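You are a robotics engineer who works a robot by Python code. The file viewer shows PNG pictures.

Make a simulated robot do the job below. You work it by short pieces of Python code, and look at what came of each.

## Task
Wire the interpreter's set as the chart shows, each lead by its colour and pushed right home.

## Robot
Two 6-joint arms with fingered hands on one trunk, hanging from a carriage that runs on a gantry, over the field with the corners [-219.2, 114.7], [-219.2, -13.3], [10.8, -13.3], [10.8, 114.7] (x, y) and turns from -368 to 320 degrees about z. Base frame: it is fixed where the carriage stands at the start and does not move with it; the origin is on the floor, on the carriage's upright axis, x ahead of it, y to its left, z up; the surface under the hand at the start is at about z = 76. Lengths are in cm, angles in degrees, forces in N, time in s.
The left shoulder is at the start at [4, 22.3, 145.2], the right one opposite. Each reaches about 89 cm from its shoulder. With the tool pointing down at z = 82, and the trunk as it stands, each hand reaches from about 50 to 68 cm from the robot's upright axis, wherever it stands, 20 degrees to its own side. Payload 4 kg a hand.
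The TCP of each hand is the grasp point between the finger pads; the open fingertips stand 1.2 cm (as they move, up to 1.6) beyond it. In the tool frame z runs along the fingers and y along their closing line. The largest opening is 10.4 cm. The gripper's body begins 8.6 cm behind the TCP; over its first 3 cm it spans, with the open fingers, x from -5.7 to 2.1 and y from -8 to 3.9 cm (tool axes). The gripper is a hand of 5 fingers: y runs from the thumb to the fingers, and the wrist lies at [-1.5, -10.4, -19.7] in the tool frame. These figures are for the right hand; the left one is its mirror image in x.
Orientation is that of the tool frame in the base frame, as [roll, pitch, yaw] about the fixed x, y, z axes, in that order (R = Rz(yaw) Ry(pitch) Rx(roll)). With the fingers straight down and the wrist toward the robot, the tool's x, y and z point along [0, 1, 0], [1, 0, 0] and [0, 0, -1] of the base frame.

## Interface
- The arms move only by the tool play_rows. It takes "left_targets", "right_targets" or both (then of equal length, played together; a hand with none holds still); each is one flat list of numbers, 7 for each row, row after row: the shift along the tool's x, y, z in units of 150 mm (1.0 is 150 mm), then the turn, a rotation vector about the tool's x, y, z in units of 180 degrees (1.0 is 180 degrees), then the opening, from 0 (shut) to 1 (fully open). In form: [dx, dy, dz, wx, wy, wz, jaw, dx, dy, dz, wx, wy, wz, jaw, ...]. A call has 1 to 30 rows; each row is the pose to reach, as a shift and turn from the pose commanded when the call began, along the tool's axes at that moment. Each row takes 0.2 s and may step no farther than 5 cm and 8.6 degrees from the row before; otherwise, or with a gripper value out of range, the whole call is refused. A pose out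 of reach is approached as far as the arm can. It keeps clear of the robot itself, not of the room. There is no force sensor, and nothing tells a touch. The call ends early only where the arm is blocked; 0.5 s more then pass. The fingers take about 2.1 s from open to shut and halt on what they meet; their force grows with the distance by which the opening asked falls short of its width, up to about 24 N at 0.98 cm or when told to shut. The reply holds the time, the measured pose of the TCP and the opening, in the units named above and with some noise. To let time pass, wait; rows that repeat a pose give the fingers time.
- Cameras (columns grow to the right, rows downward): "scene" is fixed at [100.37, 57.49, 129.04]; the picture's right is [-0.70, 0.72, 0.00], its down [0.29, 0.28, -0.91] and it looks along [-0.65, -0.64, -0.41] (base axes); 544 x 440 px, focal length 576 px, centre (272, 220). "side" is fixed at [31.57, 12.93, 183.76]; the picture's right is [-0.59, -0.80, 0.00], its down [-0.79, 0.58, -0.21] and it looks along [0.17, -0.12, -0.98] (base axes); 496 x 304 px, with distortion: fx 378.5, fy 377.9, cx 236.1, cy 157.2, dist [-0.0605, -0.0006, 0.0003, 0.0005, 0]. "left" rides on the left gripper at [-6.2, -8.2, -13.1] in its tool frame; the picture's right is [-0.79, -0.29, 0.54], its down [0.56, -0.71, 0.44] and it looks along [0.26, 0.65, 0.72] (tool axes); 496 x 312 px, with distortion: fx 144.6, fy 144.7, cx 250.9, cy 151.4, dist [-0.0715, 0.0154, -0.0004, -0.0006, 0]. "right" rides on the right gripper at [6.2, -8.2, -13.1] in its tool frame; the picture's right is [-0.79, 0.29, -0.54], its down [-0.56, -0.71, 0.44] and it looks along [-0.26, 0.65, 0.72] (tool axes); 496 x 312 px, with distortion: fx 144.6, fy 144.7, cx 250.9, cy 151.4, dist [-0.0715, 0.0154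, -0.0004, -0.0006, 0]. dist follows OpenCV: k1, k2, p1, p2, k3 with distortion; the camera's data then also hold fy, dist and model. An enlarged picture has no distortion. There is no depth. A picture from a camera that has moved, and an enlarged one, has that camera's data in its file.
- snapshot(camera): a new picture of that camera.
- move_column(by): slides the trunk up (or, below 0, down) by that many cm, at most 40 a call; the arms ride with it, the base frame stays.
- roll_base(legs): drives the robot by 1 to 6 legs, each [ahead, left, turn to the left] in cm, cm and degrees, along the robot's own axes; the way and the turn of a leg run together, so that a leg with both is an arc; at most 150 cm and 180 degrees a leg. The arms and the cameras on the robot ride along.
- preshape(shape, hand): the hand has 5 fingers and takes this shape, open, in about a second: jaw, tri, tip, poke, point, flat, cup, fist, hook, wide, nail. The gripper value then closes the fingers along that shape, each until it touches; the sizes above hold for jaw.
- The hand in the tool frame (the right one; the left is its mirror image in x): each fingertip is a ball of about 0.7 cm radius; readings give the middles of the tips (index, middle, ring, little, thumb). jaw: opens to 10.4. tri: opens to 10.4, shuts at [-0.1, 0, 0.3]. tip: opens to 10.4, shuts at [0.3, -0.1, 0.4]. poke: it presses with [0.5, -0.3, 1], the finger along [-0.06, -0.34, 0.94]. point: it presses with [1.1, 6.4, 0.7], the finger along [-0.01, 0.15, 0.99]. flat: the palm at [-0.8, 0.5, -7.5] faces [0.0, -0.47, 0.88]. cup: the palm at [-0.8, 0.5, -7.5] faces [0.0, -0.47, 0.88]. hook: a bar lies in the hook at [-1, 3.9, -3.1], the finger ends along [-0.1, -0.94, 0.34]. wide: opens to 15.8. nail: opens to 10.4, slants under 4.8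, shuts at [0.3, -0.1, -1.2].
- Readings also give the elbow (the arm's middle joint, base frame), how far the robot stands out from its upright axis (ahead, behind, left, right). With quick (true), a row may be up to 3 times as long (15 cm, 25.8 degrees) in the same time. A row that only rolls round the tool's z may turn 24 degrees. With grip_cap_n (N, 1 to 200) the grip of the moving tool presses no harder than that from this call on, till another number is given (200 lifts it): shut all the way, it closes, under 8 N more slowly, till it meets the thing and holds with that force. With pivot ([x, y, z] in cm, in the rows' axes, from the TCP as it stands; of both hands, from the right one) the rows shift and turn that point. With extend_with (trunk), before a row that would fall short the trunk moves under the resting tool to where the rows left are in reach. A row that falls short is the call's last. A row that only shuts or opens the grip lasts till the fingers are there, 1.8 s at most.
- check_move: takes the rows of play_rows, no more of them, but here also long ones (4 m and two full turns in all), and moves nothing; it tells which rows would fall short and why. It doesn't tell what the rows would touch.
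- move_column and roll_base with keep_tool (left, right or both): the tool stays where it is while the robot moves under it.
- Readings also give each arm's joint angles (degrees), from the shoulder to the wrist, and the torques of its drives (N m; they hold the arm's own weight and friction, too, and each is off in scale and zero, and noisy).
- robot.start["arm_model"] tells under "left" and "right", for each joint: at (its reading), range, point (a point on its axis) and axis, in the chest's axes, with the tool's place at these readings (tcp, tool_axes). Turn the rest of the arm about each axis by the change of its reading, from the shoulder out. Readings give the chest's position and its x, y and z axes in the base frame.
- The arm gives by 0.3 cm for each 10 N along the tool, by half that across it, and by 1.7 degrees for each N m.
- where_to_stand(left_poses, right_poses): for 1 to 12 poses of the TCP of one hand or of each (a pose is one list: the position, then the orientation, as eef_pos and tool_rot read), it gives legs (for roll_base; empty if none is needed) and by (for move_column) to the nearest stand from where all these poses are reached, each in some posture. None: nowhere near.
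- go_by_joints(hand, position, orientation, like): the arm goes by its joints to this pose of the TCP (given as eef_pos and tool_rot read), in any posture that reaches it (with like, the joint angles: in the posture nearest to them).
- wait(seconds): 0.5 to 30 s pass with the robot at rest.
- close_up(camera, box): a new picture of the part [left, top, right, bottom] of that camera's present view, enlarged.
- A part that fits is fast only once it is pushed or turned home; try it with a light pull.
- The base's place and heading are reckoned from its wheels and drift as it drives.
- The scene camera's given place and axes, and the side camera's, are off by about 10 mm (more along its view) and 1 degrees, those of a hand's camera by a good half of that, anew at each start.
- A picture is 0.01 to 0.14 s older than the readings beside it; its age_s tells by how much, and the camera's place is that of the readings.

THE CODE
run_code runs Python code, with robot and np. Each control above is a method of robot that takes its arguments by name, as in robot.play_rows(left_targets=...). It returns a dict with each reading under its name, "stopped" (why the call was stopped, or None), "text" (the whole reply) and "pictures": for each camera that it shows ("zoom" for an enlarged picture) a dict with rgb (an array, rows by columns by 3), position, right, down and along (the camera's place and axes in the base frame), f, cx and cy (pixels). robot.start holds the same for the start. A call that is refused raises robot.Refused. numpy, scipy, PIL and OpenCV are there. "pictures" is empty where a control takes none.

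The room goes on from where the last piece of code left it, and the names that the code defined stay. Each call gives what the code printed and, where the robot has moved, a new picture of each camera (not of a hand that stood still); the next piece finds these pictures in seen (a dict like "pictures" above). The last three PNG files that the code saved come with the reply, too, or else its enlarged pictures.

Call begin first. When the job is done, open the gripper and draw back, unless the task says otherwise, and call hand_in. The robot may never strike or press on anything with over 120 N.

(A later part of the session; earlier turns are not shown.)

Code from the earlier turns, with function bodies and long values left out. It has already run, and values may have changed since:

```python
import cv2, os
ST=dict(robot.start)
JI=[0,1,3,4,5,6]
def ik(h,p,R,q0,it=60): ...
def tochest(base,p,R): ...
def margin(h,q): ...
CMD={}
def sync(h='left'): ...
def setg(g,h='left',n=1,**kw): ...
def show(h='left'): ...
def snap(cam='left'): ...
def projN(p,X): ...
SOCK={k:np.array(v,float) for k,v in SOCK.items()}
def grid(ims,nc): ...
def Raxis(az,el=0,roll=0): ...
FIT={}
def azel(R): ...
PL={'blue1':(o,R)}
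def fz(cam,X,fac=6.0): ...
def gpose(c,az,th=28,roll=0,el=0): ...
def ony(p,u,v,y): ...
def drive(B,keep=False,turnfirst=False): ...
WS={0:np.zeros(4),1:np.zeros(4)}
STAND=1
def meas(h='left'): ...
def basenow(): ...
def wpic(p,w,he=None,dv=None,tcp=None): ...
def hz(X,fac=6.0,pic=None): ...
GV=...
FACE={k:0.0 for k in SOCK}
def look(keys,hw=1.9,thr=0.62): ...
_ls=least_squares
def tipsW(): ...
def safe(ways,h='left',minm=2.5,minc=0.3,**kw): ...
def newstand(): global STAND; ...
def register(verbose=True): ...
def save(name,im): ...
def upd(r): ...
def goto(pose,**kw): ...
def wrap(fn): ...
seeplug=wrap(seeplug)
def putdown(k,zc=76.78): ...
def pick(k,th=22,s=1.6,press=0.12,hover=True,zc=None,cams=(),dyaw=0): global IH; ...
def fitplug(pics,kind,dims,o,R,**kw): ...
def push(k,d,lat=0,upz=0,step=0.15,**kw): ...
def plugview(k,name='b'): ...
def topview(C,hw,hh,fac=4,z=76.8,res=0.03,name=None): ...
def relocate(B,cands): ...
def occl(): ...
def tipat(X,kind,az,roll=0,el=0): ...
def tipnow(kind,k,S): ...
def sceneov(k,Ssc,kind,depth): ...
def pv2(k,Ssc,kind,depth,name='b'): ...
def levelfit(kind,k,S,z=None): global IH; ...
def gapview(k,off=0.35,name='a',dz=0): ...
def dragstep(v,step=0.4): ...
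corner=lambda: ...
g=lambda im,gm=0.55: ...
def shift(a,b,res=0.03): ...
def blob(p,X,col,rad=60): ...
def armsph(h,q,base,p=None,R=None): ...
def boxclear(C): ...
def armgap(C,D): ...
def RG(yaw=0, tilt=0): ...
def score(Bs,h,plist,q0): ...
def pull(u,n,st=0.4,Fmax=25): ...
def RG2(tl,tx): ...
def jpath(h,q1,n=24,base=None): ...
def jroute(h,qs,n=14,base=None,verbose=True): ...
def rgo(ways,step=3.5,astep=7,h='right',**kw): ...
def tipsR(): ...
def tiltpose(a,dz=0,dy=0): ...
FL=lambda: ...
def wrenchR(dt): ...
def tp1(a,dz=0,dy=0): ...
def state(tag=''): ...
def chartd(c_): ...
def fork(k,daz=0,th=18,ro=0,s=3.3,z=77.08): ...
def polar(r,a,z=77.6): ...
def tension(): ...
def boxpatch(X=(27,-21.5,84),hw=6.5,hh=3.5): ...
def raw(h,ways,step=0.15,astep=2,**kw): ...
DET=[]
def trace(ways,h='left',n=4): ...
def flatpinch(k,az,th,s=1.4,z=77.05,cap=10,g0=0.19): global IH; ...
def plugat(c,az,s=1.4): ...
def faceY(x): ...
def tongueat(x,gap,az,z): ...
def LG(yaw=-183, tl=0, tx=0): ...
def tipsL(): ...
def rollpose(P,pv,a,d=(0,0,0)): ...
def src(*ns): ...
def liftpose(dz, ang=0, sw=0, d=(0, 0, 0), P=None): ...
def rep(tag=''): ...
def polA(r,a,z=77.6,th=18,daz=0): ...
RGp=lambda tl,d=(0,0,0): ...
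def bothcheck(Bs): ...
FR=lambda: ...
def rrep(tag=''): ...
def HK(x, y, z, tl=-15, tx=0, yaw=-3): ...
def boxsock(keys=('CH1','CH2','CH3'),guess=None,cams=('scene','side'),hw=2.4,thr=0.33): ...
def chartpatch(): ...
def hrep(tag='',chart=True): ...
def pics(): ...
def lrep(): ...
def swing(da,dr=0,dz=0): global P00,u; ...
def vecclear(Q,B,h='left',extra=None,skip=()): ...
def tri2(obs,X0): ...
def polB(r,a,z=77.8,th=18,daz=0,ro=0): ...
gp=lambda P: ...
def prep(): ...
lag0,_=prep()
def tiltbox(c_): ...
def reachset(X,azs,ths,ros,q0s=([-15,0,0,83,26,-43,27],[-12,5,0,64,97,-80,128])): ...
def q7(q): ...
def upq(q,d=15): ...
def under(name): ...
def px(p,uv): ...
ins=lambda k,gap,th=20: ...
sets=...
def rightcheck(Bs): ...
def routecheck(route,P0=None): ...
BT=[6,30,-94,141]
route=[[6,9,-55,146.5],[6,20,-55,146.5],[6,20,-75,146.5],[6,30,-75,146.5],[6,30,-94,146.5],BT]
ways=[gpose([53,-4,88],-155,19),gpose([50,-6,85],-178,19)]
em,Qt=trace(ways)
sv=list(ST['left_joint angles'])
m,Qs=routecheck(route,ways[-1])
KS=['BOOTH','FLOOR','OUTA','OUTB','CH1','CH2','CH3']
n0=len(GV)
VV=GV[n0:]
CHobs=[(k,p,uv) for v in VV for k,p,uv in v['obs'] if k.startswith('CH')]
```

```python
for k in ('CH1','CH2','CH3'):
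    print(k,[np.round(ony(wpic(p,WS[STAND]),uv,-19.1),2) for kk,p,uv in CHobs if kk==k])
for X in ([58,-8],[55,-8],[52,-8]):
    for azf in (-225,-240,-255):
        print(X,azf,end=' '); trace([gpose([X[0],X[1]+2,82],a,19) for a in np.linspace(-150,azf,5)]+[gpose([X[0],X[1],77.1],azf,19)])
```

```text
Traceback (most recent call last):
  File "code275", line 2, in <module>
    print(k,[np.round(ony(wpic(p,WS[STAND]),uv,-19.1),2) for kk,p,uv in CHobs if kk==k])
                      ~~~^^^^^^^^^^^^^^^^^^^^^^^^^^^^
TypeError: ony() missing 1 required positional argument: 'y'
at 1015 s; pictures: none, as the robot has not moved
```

```python
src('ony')
def onyp(p,uv,y):
    r=_ls(lambda X:projN(p,[X[0],y,X[1]])-uv,[40,80.]); return np.array([r.x[0],y,r.x[1]])
for k in ('CH1','CH2','CH3'):
    Xs=[onyp(wpic(p,WS[STAND]),uv,-19.1) for kk,p,uv in CHobs if kk==k]; print(k,np.round(Xs,2).tolist()); SOCK[k]=np.mean(Xs,0)
for X in ([58,-8],[55,-8],[52,-8]):
    for azf in (-225,-240,-255):
        print(X,azf,end=' '); trace([gpose([X[0],X[1]+2,82],a,19) for a in np.linspace(-150,azf,5)]+[gpose([X[0],X[1],77.1],azf,19)])
```

```text
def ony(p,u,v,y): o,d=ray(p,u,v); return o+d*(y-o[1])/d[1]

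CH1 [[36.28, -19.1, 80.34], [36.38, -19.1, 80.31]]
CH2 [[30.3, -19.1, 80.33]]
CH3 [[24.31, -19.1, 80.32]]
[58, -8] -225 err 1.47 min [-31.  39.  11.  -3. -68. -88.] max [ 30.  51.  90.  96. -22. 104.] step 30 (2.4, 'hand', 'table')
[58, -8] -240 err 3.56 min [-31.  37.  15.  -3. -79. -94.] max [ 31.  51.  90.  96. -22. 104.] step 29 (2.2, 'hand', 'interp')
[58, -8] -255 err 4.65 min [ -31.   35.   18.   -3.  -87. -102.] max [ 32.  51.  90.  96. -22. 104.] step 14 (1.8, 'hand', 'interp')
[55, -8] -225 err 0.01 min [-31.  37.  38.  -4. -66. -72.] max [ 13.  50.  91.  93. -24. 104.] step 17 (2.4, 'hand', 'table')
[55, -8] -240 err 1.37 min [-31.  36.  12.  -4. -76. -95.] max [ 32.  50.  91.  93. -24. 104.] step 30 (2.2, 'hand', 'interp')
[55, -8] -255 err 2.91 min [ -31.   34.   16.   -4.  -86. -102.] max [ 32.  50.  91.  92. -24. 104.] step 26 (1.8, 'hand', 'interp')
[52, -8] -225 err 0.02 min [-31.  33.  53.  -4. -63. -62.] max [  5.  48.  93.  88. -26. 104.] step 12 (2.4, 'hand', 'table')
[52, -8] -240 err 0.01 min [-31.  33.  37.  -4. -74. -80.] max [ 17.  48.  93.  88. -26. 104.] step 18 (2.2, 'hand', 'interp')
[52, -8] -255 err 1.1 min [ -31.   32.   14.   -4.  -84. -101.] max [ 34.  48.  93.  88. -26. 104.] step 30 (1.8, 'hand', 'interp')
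at 1015 s; pictures: none, as the robot has not moved
```

```python
X=[53.5,-8.5]
ways=[gpose([59,-6,81],-150,19),gpose([57,-7,80],-180,19),gpose([55,-8,79.5],-210,19),gpose([X[0],X[1],79],-233,19)]
safe(ways,step=1.5,astep=6,minc=0.8); snap(); im=hz(gp(meas()),4)['rgb']
safe([gpose([X[0],X[1],77.12],-233,19)],step=0.5,minc=0.8); setg(0.24,n=2,grip_cap_n=200)
safe([gpose([X[0],X[1],81.5],-233,19)],step=1.0,minc=0.8)
save('a',topview((47,-7),16,11,fac=2.4,z=76.7,res=0.03)); save('b',np.hstack([cv2.resize(im,(700,440)),fz('scene',[50,-9,77],3)['rgb']]))
```

```text
sim: margin 35.1 err 0.01 q [ 11.  39.  47.  81. -71. -70.] clear (2.3, 'hand', 'interp')
sim: margin 32.9 err 0.01 q [ 18.  37.  35.  79. -71. -77.] clear (2.1, 'hand', 'interp')
sim: margin 44.0 err 0.01 q [  5.  42.  58.  84. -71. -63.] clear (2.4, 'hand', 'interp')
at 1024 s; pictures: scene, left, side, a.png, b.png
```

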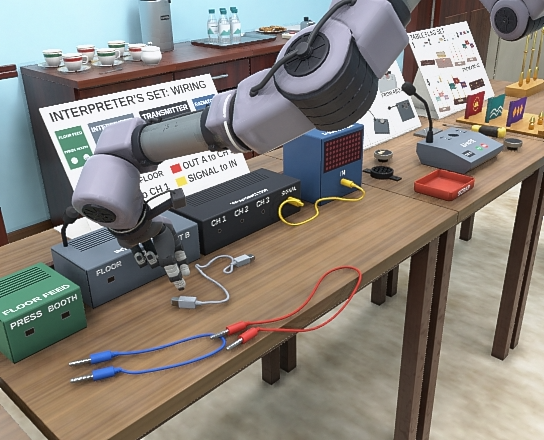

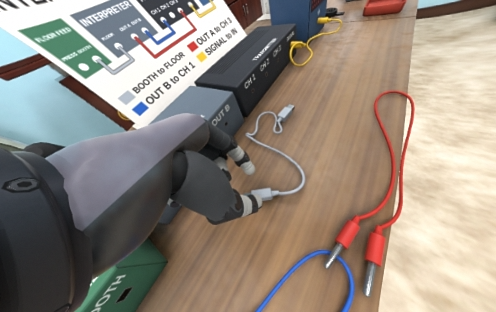

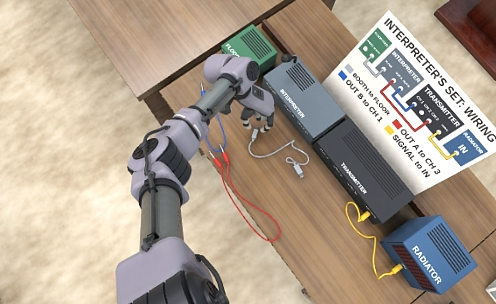

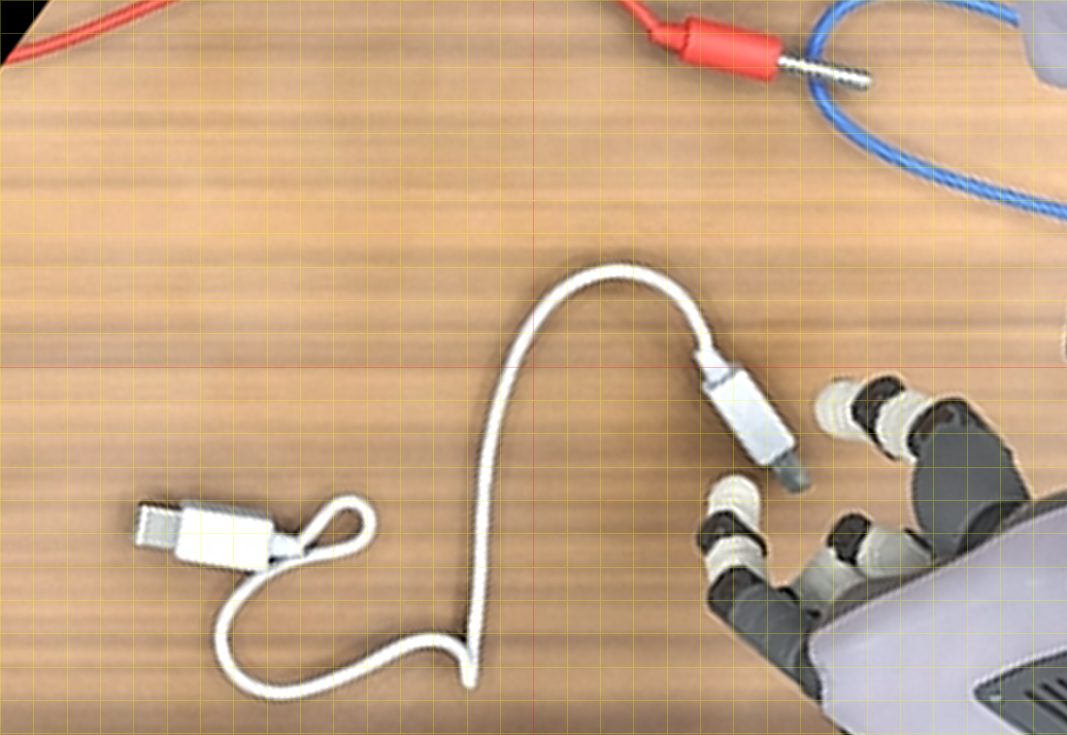

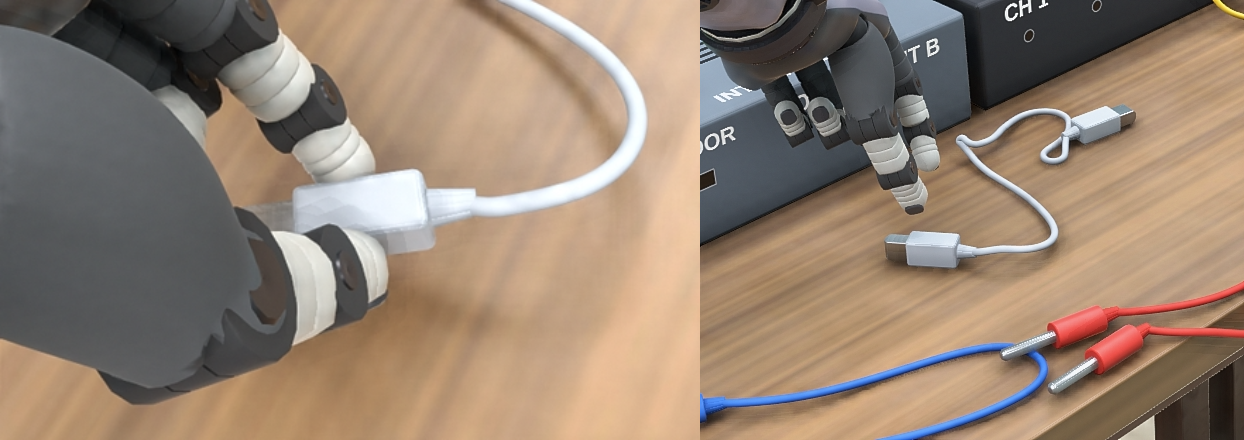

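```python
PL['grey1']=(np.array([54.4,-9.6,76.95]),Raxis(-57))
ways=[gpose([53.5,-7,84],a,19) for a in (-210,-180,-150,-120,-90)]+[gpose([52.5,-6.5,82],-70,17)]
safe(ways,step=2.5,astep=8,minc=1.0); setg(0.4,n=2,grip_cap_n=200)
ims=seeplug('grey1',['scene','side'],sp=(.6,.6,.1),sr=(1,1,8)); save('a',np.hstack([cv2.resize(i,(400,400)) for i in ims])); show()
tt=[]
for i in range(4): snap(); tt.append(ST['left_fingertips'])
print(np.round(np.mean(tt,0),2))
```

```text
sim: margin 23.9 err 0.01 q [ -7.  14.  84. -21. -88. 138.] clear (3.7, 'hand', 'interp')
fit score 145 [86, 94, 20] | grey1 [54.07 -9.44 76.89] (-54.5, -0.7) moved [-0.33  0.16 -0.06]
left pos [52.2  -6.23 82.21] rpy [-176.1, 16.4, 124.7] dcmd [-0.1  -0.12 -0.04] gap 3.98 q [-7.2, 13.7, 0.0, 84.3, -21.5, -88.0, 137.1] chest [  5.99  30.17 -94.2  141.13]
[[-0.76  2.75  0.42]
 [ 0.99 -0.27 -4.71]
 [ 2.55 -0.7  -5.53]
 [ 4.22 -1.   -6.21]
 [-0.02 -2.86  0.28]]
at 1030 s; pictures: scene, left, side, a.png
```

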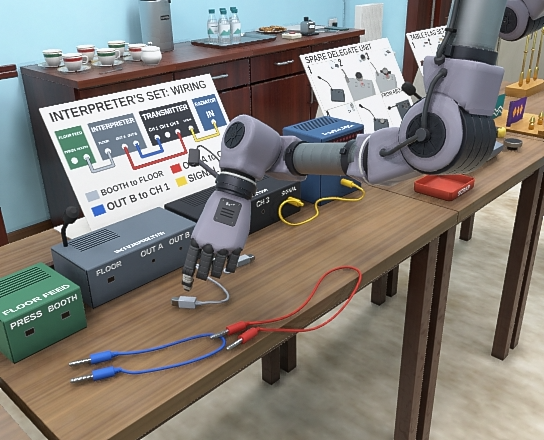

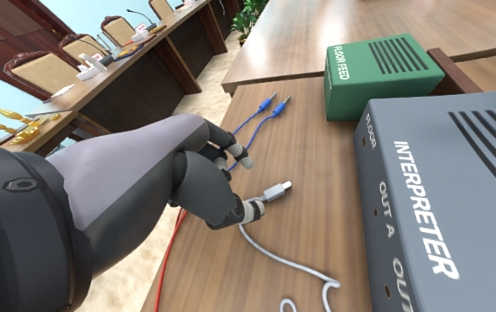

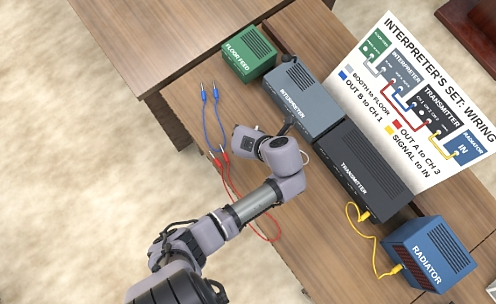

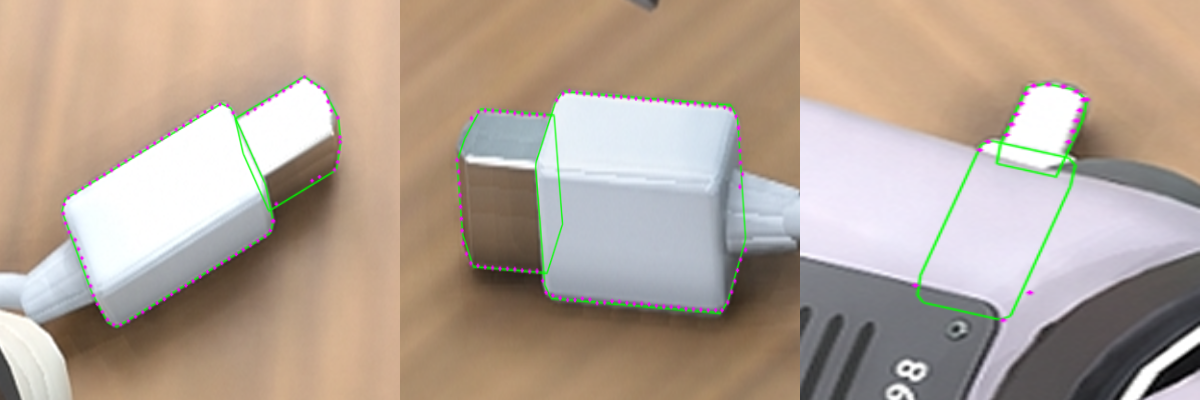

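```python
IT=np.mean(tt,0)[0]; o,Rp=PL['grey1']; lf=Raxis(azel(Rp)[0])[:,1]; ax_=Raxis(azel(Rp)[0])[:,0]
Rt=gpose([0,0,0],-62,15)[1]
def idx(l,z): 
    X=o-1.4*ax_+l*lf; X[2]=z; return (X-Rt@IT,Rt)
goto(idx(-0.2,79.4),minc=0.8); ims=[hz(o-1.4*ax_+[0,0,1],5)['rgb']]; ims2=[fz('scene',o-1.4*ax_+[0,0,1],6)['rgb'][100:340,130:420]]
for z in (78.7,78.45,78.3,78.15,78.0):
    raw('left',[idx(-0.2,z)],step=0.2); snap(); lag=(meas()[0]-CMD['left'][0])[2]; print(z,round(lag,2),np.round(tipsW()[0],2),ST['left_fingertips'][0])
    if z==78.7: lag0=lag
    if lag-lag0>0.13: break
zp=z
ims.append(hz(o-1.4*ax_+[0,0,1],5)['rgb']); ims2.append(fz('scene',o-1.4*ax_+[0,0,1],6)['rgb'][100:340,130:420])
for l in (-0.8,-1.4,-2.0):
    raw('left',[idx(l,zp+0.05)],step=0.15); ims.append(hz(o-1.4*ax_+[0,0,1],5)['rgb']); ims2.append(fz('scene',o-1.4*ax_+[0,0,1],6)['rgb'][100:340,130:420]); print(l,np.round(meas()[0]-CMD['left'][0],2))
raw('left',[idx(-2.3,zp+0.4),idx(-2.3,81)],step=0.4); ims.append(hz(o-1.4*ax_+[0,0,1],5)['rgb']); ims2.append(fz('scene',o-1.4*ax_+[0,0,1],6)['rgb'][100:340,130:420])
save('a',grid(ims,3)); save('b',grid(ims2,3))
```

```text
sim: margin 20.1 err 0.0 q [  4.  10.  68. -23. -89. 143.] clear (5.2, 'hand', 'table')
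sim: margin 20.1 err 0.0 q [  4.  10.  68. -23. -89. 143.] clear (5.2, 'hand', 'table')
78.7 -0.06 [53.21 -8.41 78.65] [-0.76, 2.75, 0.42]
78.45 0.06 [53.25 -8.43 78.52] [-0.76, 2.75, 0.42]
78.3 0.2 [53.24 -8.43 78.51] [-0.76, 2.75, 0.42]
-0.8 [ 0.14 -0.24  0.15]
-1.4 [ 0.14 -0.16  0.09]
-2.0 [-0.02 -0.02 -0.15]
at 1039 s; pictures: scene, left, side, a.png, b.png
```

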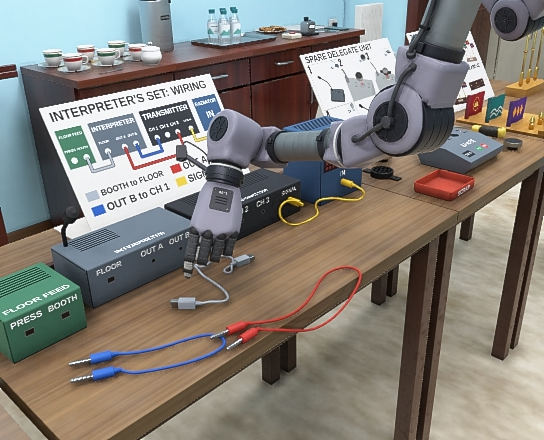

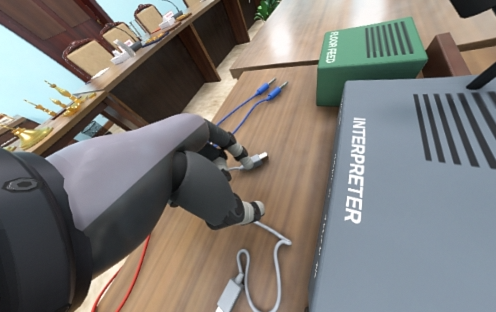

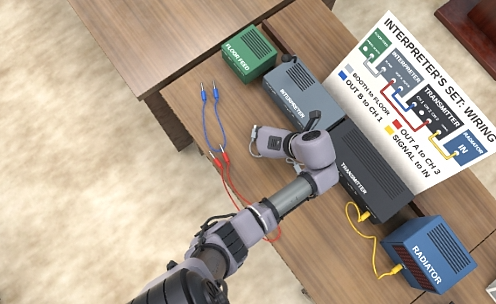

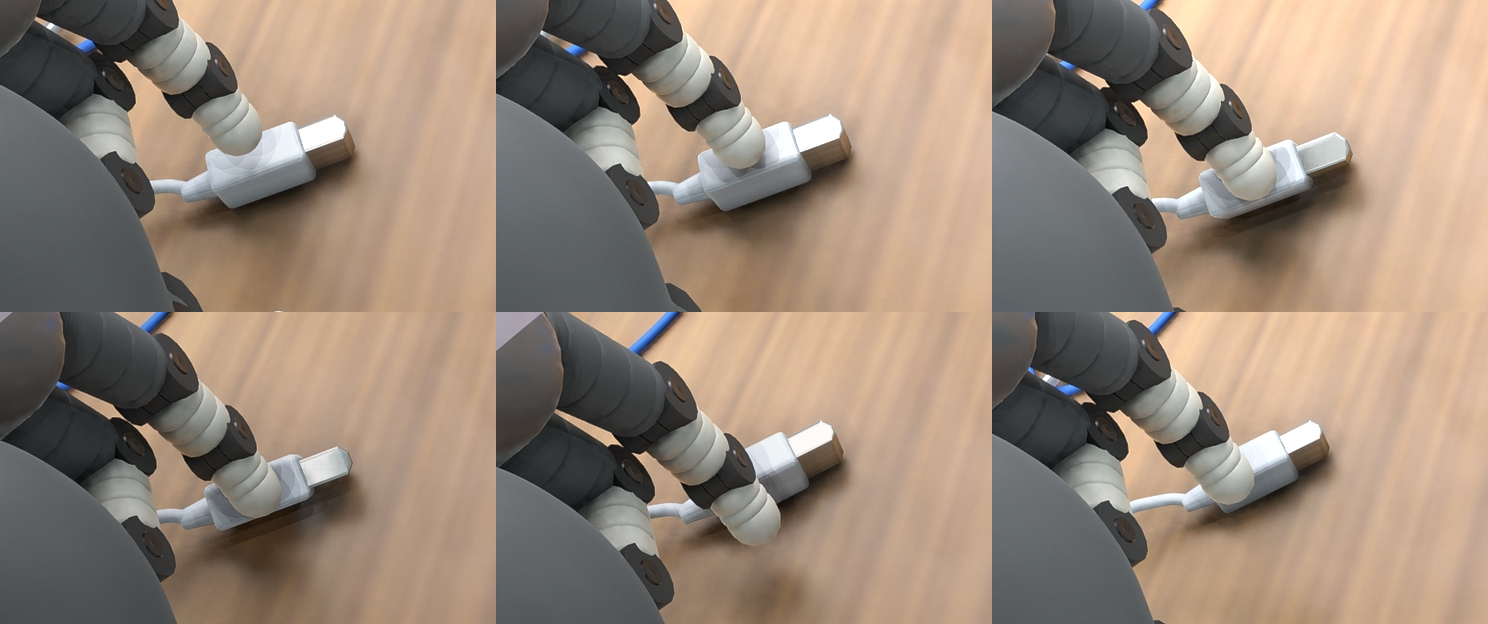

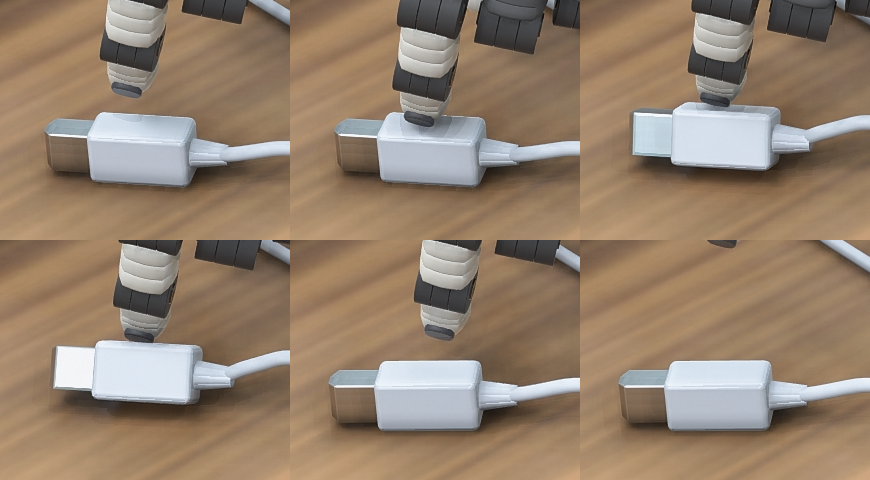

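```python
goto(gpose([52.5,-6.5,82],-70,17),minc=1.0)
seeplug('grey1',['scene'],sp=(.4,.4,.1),sr=(1,1,8))
def tipover(k,l0=-0.5,sgn=1,haz=None,pre=0.22):
    global o,lf,ax_,Rt
    o,Rp=PL[k]; az=azel(Rp)[0]; lf=Raxis(az)[:,1]*sgn; ax_=Raxis(az)[:,0]; Rt=gpose([0,0,0],az-6 if haz is None else haz,15)[1]; X=o-1.4*ax_+[0,0,1]
    ims=[];ims2=[]
    def pic(): ims.append(hz(X,5)['rgb']); ims2.append(fz('scene',X,6)['rgb'][100:340,130:420])
    goto(idx(l0,79.4),minc=0.8)
    raw('left',[idx(l0,78.75)],step=0.2); snap(); e=tipsW()[0]-(o-1.4*ax_); l0c=l0-(e@lf-l0); print('lateral',round(e@lf,2)); lag0=(meas()[0]-CMD['left'][0])[2]
    for z in (78.5,78.35,78.2,78.05,77.9):
        raw('left',[idx(l0c,z)],step=0.2); snap(); lag=(meas()[0]-CMD['left'][0])[2]
        if lag-lag0>pre: break
    print('z',z,round(lag-lag0,2)); pic()
    for dl,dz in ((0.7,0.05),(1.3,0.05),(1.75,-0.05),(2.1,-0.25)):
        raw('left',[idx(l0c-dl,z+dz)],step=0.15); pic(); print(dl,np.round(meas()[0]-CMD['left'][0],2))
    raw('left',[idx(l0c-2.3,z+0.5),idx(l0c-2.3,81)],step=0.4); pic()
    save('a',grid(ims,3)); save('b',grid(ims2,3))
tipover('grey1')
```

```text
sim: margin 20.9 err 0.0 q [ -7.  14.  84. -21. -88. 138.] clear (7.2, 'hand', 'table')
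sim: margin 23.9 err 0.0 q [ -7.  14.  84. -21. -88. 138.] clear (7.5, 'hand', 'table')
fit score 126 [85, 97] | grey1 [54.43 -9.15 76.93] (-47.8, -0.7) moved [0.37 0.29 0.05]
sim: margin 20.4 err 0.0 q [  8.  10.  64. -20. -92. 149.] clear (5.2, 'hand', 'table')
sim: margin 20.3 err 0.0 q [  8.  10.  64. -20. -92. 149.] clear (5.2, 'hand', 'table')
lateral -0.58
z 78.05 0.3
0.7 [-0.09 -0.23  0.21]
1.3 [-0.09  0.09  0.27]
1.75 [-0.05  0.08  0.28]
2.1 [0.06 0.01 0.19]
at 1053 s; pictures: scene, left, side, a.png, b.png
```

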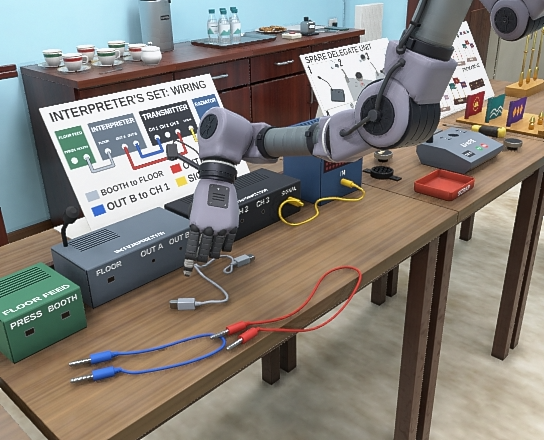

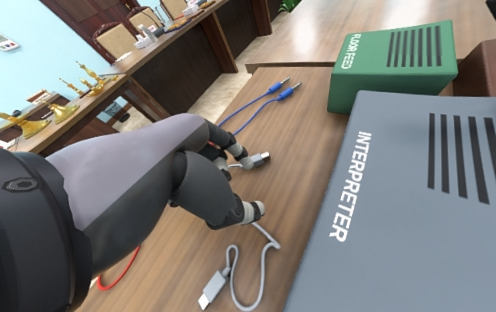

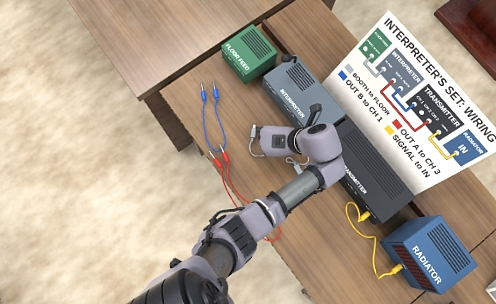

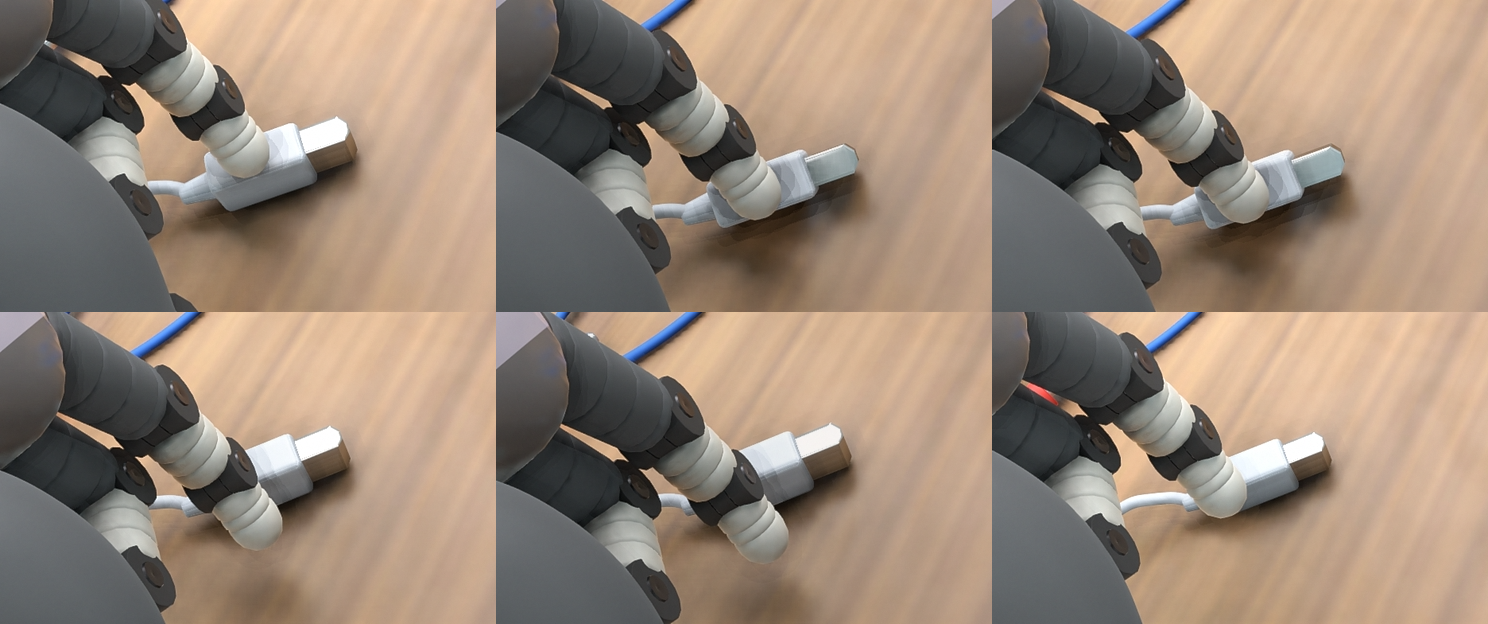

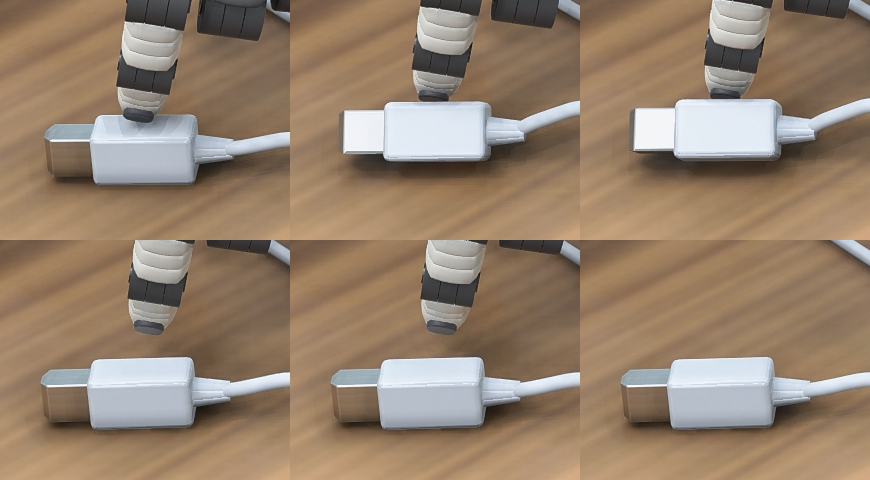

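```python
goto(gpose([52.8,-6.2,82],-68,17),minc=1.0)
seeplug('grey1',['scene'],sp=(.4,.4,.1),sr=(1,1,8))
tipover('grey1',l0=-0.35,sgn=-1)
```

```text
sim: margin 20.3 err 0.0 q [ -7.  14.  84. -21. -89. 139.] clear (6.5, 'thumb', 'interp')
sim: margin 24.2 err 0.0 q [ -7.  14.  84. -21. -89. 139.] clear (7.5, 'hand', 'table')
fit score 122 [84, 97] | grey1 [54.65 -9.1  76.97] (-45.4, -0.8) moved [0.22 0.05 0.03]
sim: margin 21.1 err 0.0 q [  8.  11.  64. -19. -93. 151.] clear (5.2, 'hand', 'table')
sim: margin 21.1 err 0.0 q [  8.  11.  64. -19. -93. 151.] clear (5.2, 'hand', 'table')
lateral -0.57
z 77.9 0.35
0.7 [0.05 0.1  0.23]
1.3 [-0.05  0.02  0.11]
1.75 [ 0.1   0.05 -0.  ]
2.1 [ 0.06 -0.03  0.  ]
at 1067 s; pictures: scene, left, side, a.png, b.png
```

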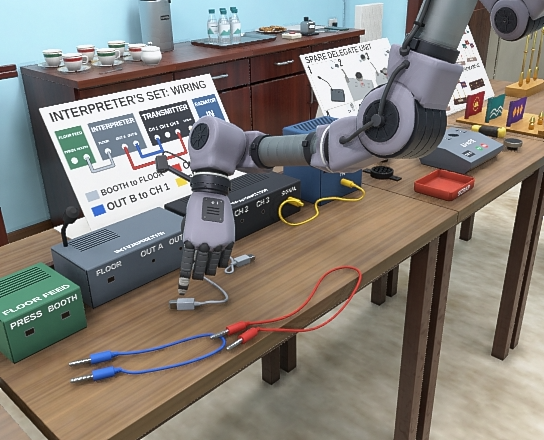

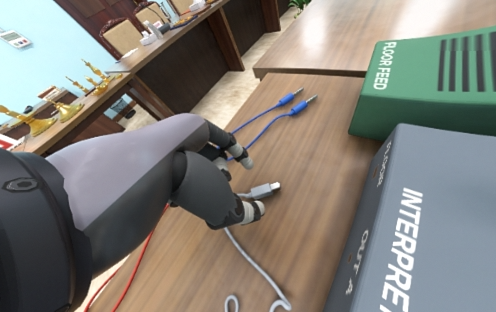

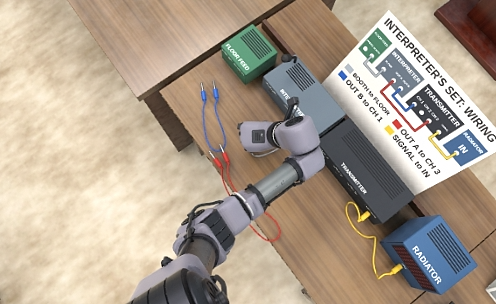

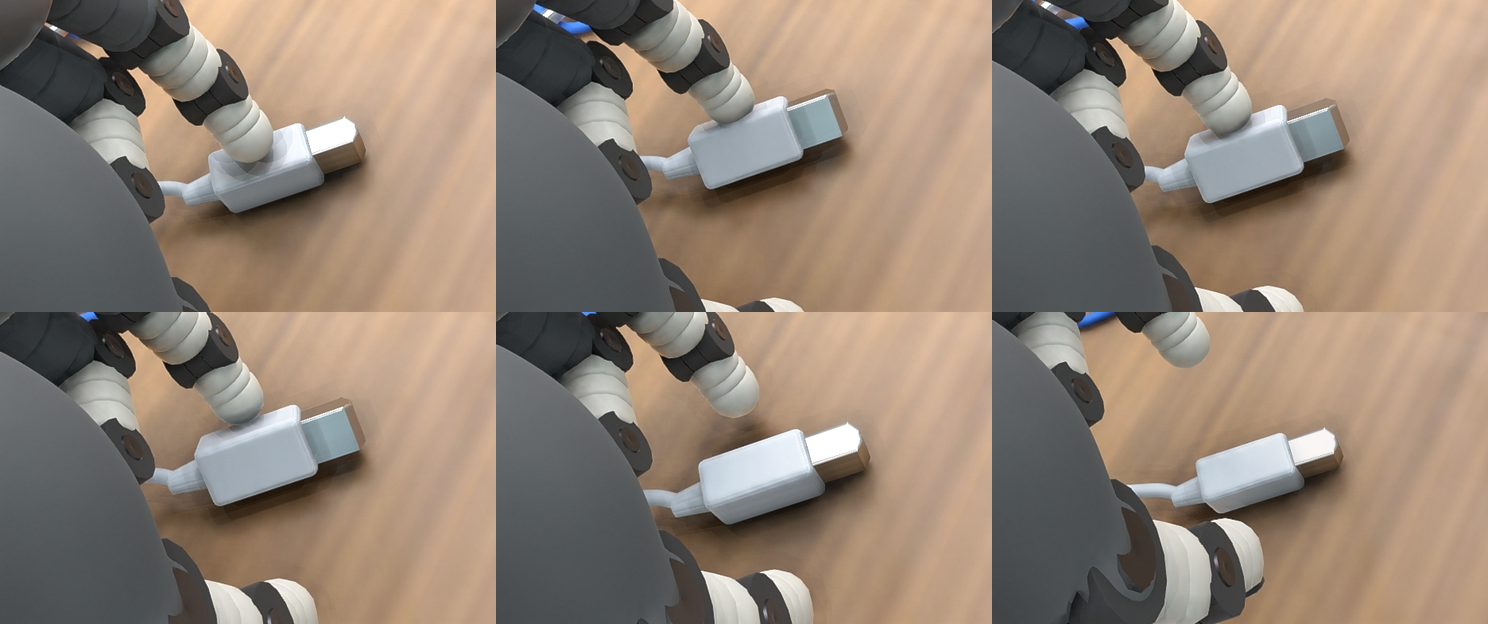

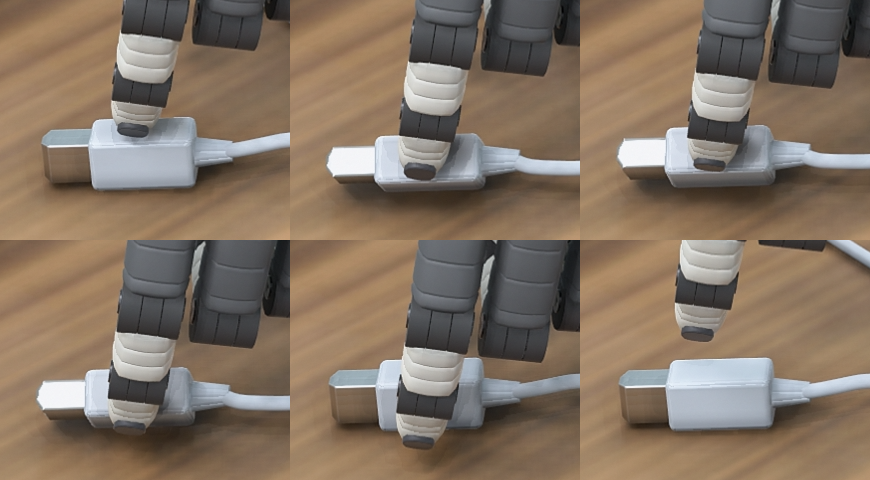

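```python
goto(gpose([53.2,-6.0,82],-64,17),minc=1.0)
seeplug('grey1',['scene'],sp=(.4,.4,.1),sr=(1,1,8))
setg(0.045,n=2,grip_cap_n=200); tt=[]
for i in range(4): snap(); tt.append(ST['left_fingertips'])
tt=np.mean(tt,0); IT=tt[0]; print(np.round(tt[[0,4]],2),np.linalg.norm(tt[0]-tt[4]))
def tipover2(k,l0=-0.35,haz=None,pre=0.22):
    global o,lf,ax_,Rt
    o,Rp=PL[k]; az=azel(Rp)[0]; lf=-Raxis(az)[:,1]; ax_=Raxis(az)[:,0]; Rt=gpose([0,0,0],az-6 if haz is None else haz,15)[1]; X=o-1.4*ax_+[0,0,1]
    ims=[];ims2=[]
    def pic(): ims.append(hz(X,5)['rgb']); ims2.append(fz('scene',X,6)['rgb'][120:360,130:420])
    goto(idx(l0,79.4),minc=0.8)
    raw('left',[idx(l0,78.75)],step=0.2); snap(); e=tipsW()[0]-(o-1.4*ax_); l0c=l0-(e@lf-l0); print('lateral',round(e@lf,2)); lag0=(meas()[0]-CMD['left'][0])[2]
    for z in (78.5,78.35,78.2,78.05,77.9):
        raw('left',[idx(l0c,z)],step=0.2); snap(); lag=(meas()[0]-CMD['left'][0])[2]
        if lag-lag0>pre: break
    print('z',z,round(lag-lag0,2)); pic(); z=min(z,78.05)
    for dl,dz in ((0.9,0.0),(1.6,-0.1),(2.2,-0.15),(2.8,-0.2)):
        raw('left',[idx(l0c-dl,z+dz)],step=0.15); pic(); print(dl,np.round(meas()[0]-CMD['left'][0],2))
    upd(robot.wait(seconds=1.0))
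    raw('left',[idx(l0c-2.8,z+0.6),idx(l0c-2.8,81)],step=0.3); pic()
    save('a',grid(ims,3)); save('b',grid(ims2,3))
if 1.6<np.linalg.norm(tt[0]-tt[4])<2.3: tipover2('grey1')
```

```text
sim: margin 20.3 err 0.0 q [ -6.  15.  83. -19. -91. 142.] clear (7.0, 'hand', 'table')
fit score 127 [88, 97] | grey1 [54.76 -9.22 76.9 ] (-45.5, -0.7) moved [ 0.11 -0.12 -0.06]
[[-0.64  0.89  0.48]
 [-0.04 -0.93  0.34]] 1.921457779916072
sim: margin 21.4 err 0.0 q [  6.  13.  66. -17. -93. 151.] clear (5.2, 'hand', 'table')
lateral -0.43
z 78.5 0.3
0.9 [-0.07 -0.1   0.05]
1.6 [ 0.08 -0.12  0.14]
2.2 [-0.01 -0.02  0.23]
2.8 [ 0.13 -0.15  0.26]
at 1081 s; pictures: scene, left, side, a.png, b.png
```

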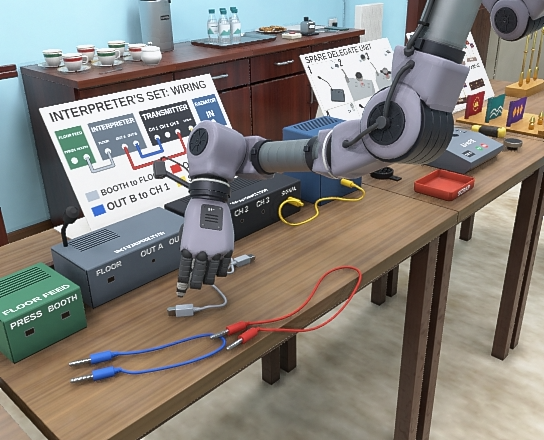

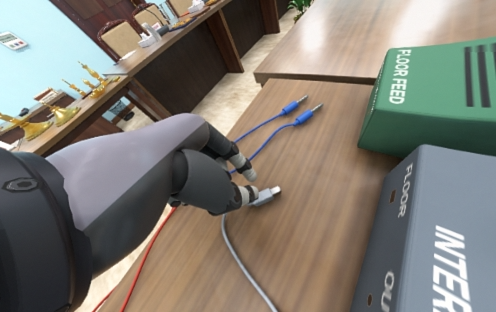

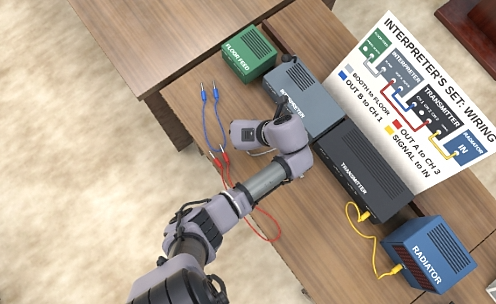

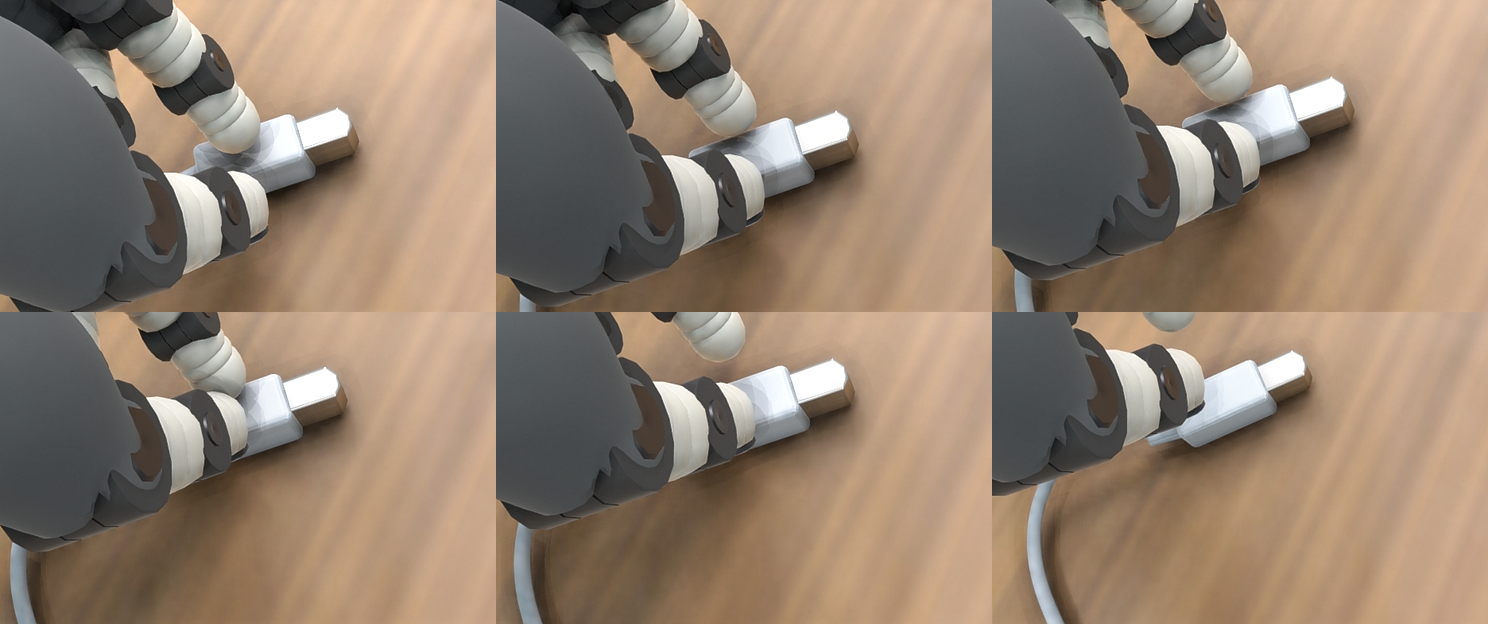

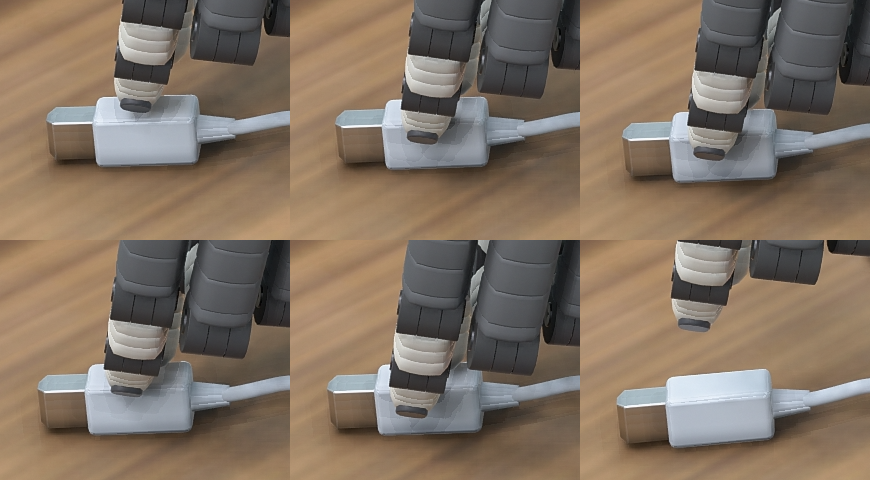

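```python
def tipover2(k,l0=-0.35,haz=None,z=77.95,prof=((0.8,0.0),(1.4,-0.05),(2.0,-0.15),(2.6,-0.2))):
    global o,lf,ax_,Rt
    o,Rp=PL[k]; az=azel(Rp)[0]; lf=-Raxis(az)[:,1]; ax_=Raxis(az)[:,0]; Rt=gpose([0,0,0],az-6 if haz is None else haz,15)[1]; X=o-1.4*ax_+[0,0,1]
    ims=[];ims2=[]
    def pic(): ims.append(hz(X,5)['rgb']); ims2.append(fz('scene',X,6)['rgb'][120:360,130:420])
    goto(idx(l0,79.4),minc=0.8)
    raw('left',[idx(l0,78.75)],step=0.2); snap(); e=tipsW()[0]-(o-1.4*ax_); l0c=l0-0.7*(e@lf-l0); print('lateral',round(e@lf,2))
    raw('left',[idx(l0c,z)],step=0.2); pic(); print(np.round(meas()[0]-CMD['left'][0],2))
    for dl,dz in prof:
        raw('left',[idx(l0c-dl,z+dz)],step=0.15); pic(); print(dl,np.round(meas()[0]-CMD['left'][0],2),ST['left_fingertips'][0],ST['left_fingertips'][4])
    upd(robot.wait(seconds=1.0))
    raw('left',[idx(l0c-dl,z+0.6),idx(l0c-dl,81)],step=0.3); pic()
    save('a',grid(ims,3)); save('b',grid(ims2,3))
goto(gpose([53.4,-4.8,82],-64,17),minc=1.0); PL['grey1']=(PL['grey1'][0]+[0.8,0.6,0],Raxis(-38))
im=seeplug('grey1',['scene'],sp=(.6,.6,.1),sr=(1,1,10)); save('c',np.hstack([cv2.resize(i,(300,300)) for i in im]))
if FIT['score']>90: tipover2('grey1',haz=azel(PL['grey1'][1])[0]-12)
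```

```text
sim: margin 20.6 err 0.0 q [ -8.  15.  85. -19. -91. 143.] clear (7.0, 'hand', 'table')
fit score 99 [31, 97] | grey1 [55.42 -8.59 76.79] (-38.0, 0.1) moved [-0.14  0.03 -0.11]
sim: margin 20.4 err 0.0 q [  6.  14.  66. -16. -93. 152.] clear (5.2, 'hand', 'table')
lateral -0.37
[ 0.06 -0.17  0.27]
0.8 [ 0.1  -0.26  0.42] [-0.61, 0.88, 0.43] [-0.09, -1.03, 0.25]
1.4 [0.34 0.06 0.35] [-0.77, 1.67, 0.64] [-0.09, -1.03, 0.25]
2.0 [0.16 0.02 0.14] [-0.58, 0.82, 0.39] [0.0, -1.12, 0.26]
2.6 [ 0.07 -0.08  0.17] [-0.65, 0.86, 0.37] [-0.01, -0.88, 0.35]
at 1097 s; pictures: scene, left, side, c.png, a.png, b.png
```

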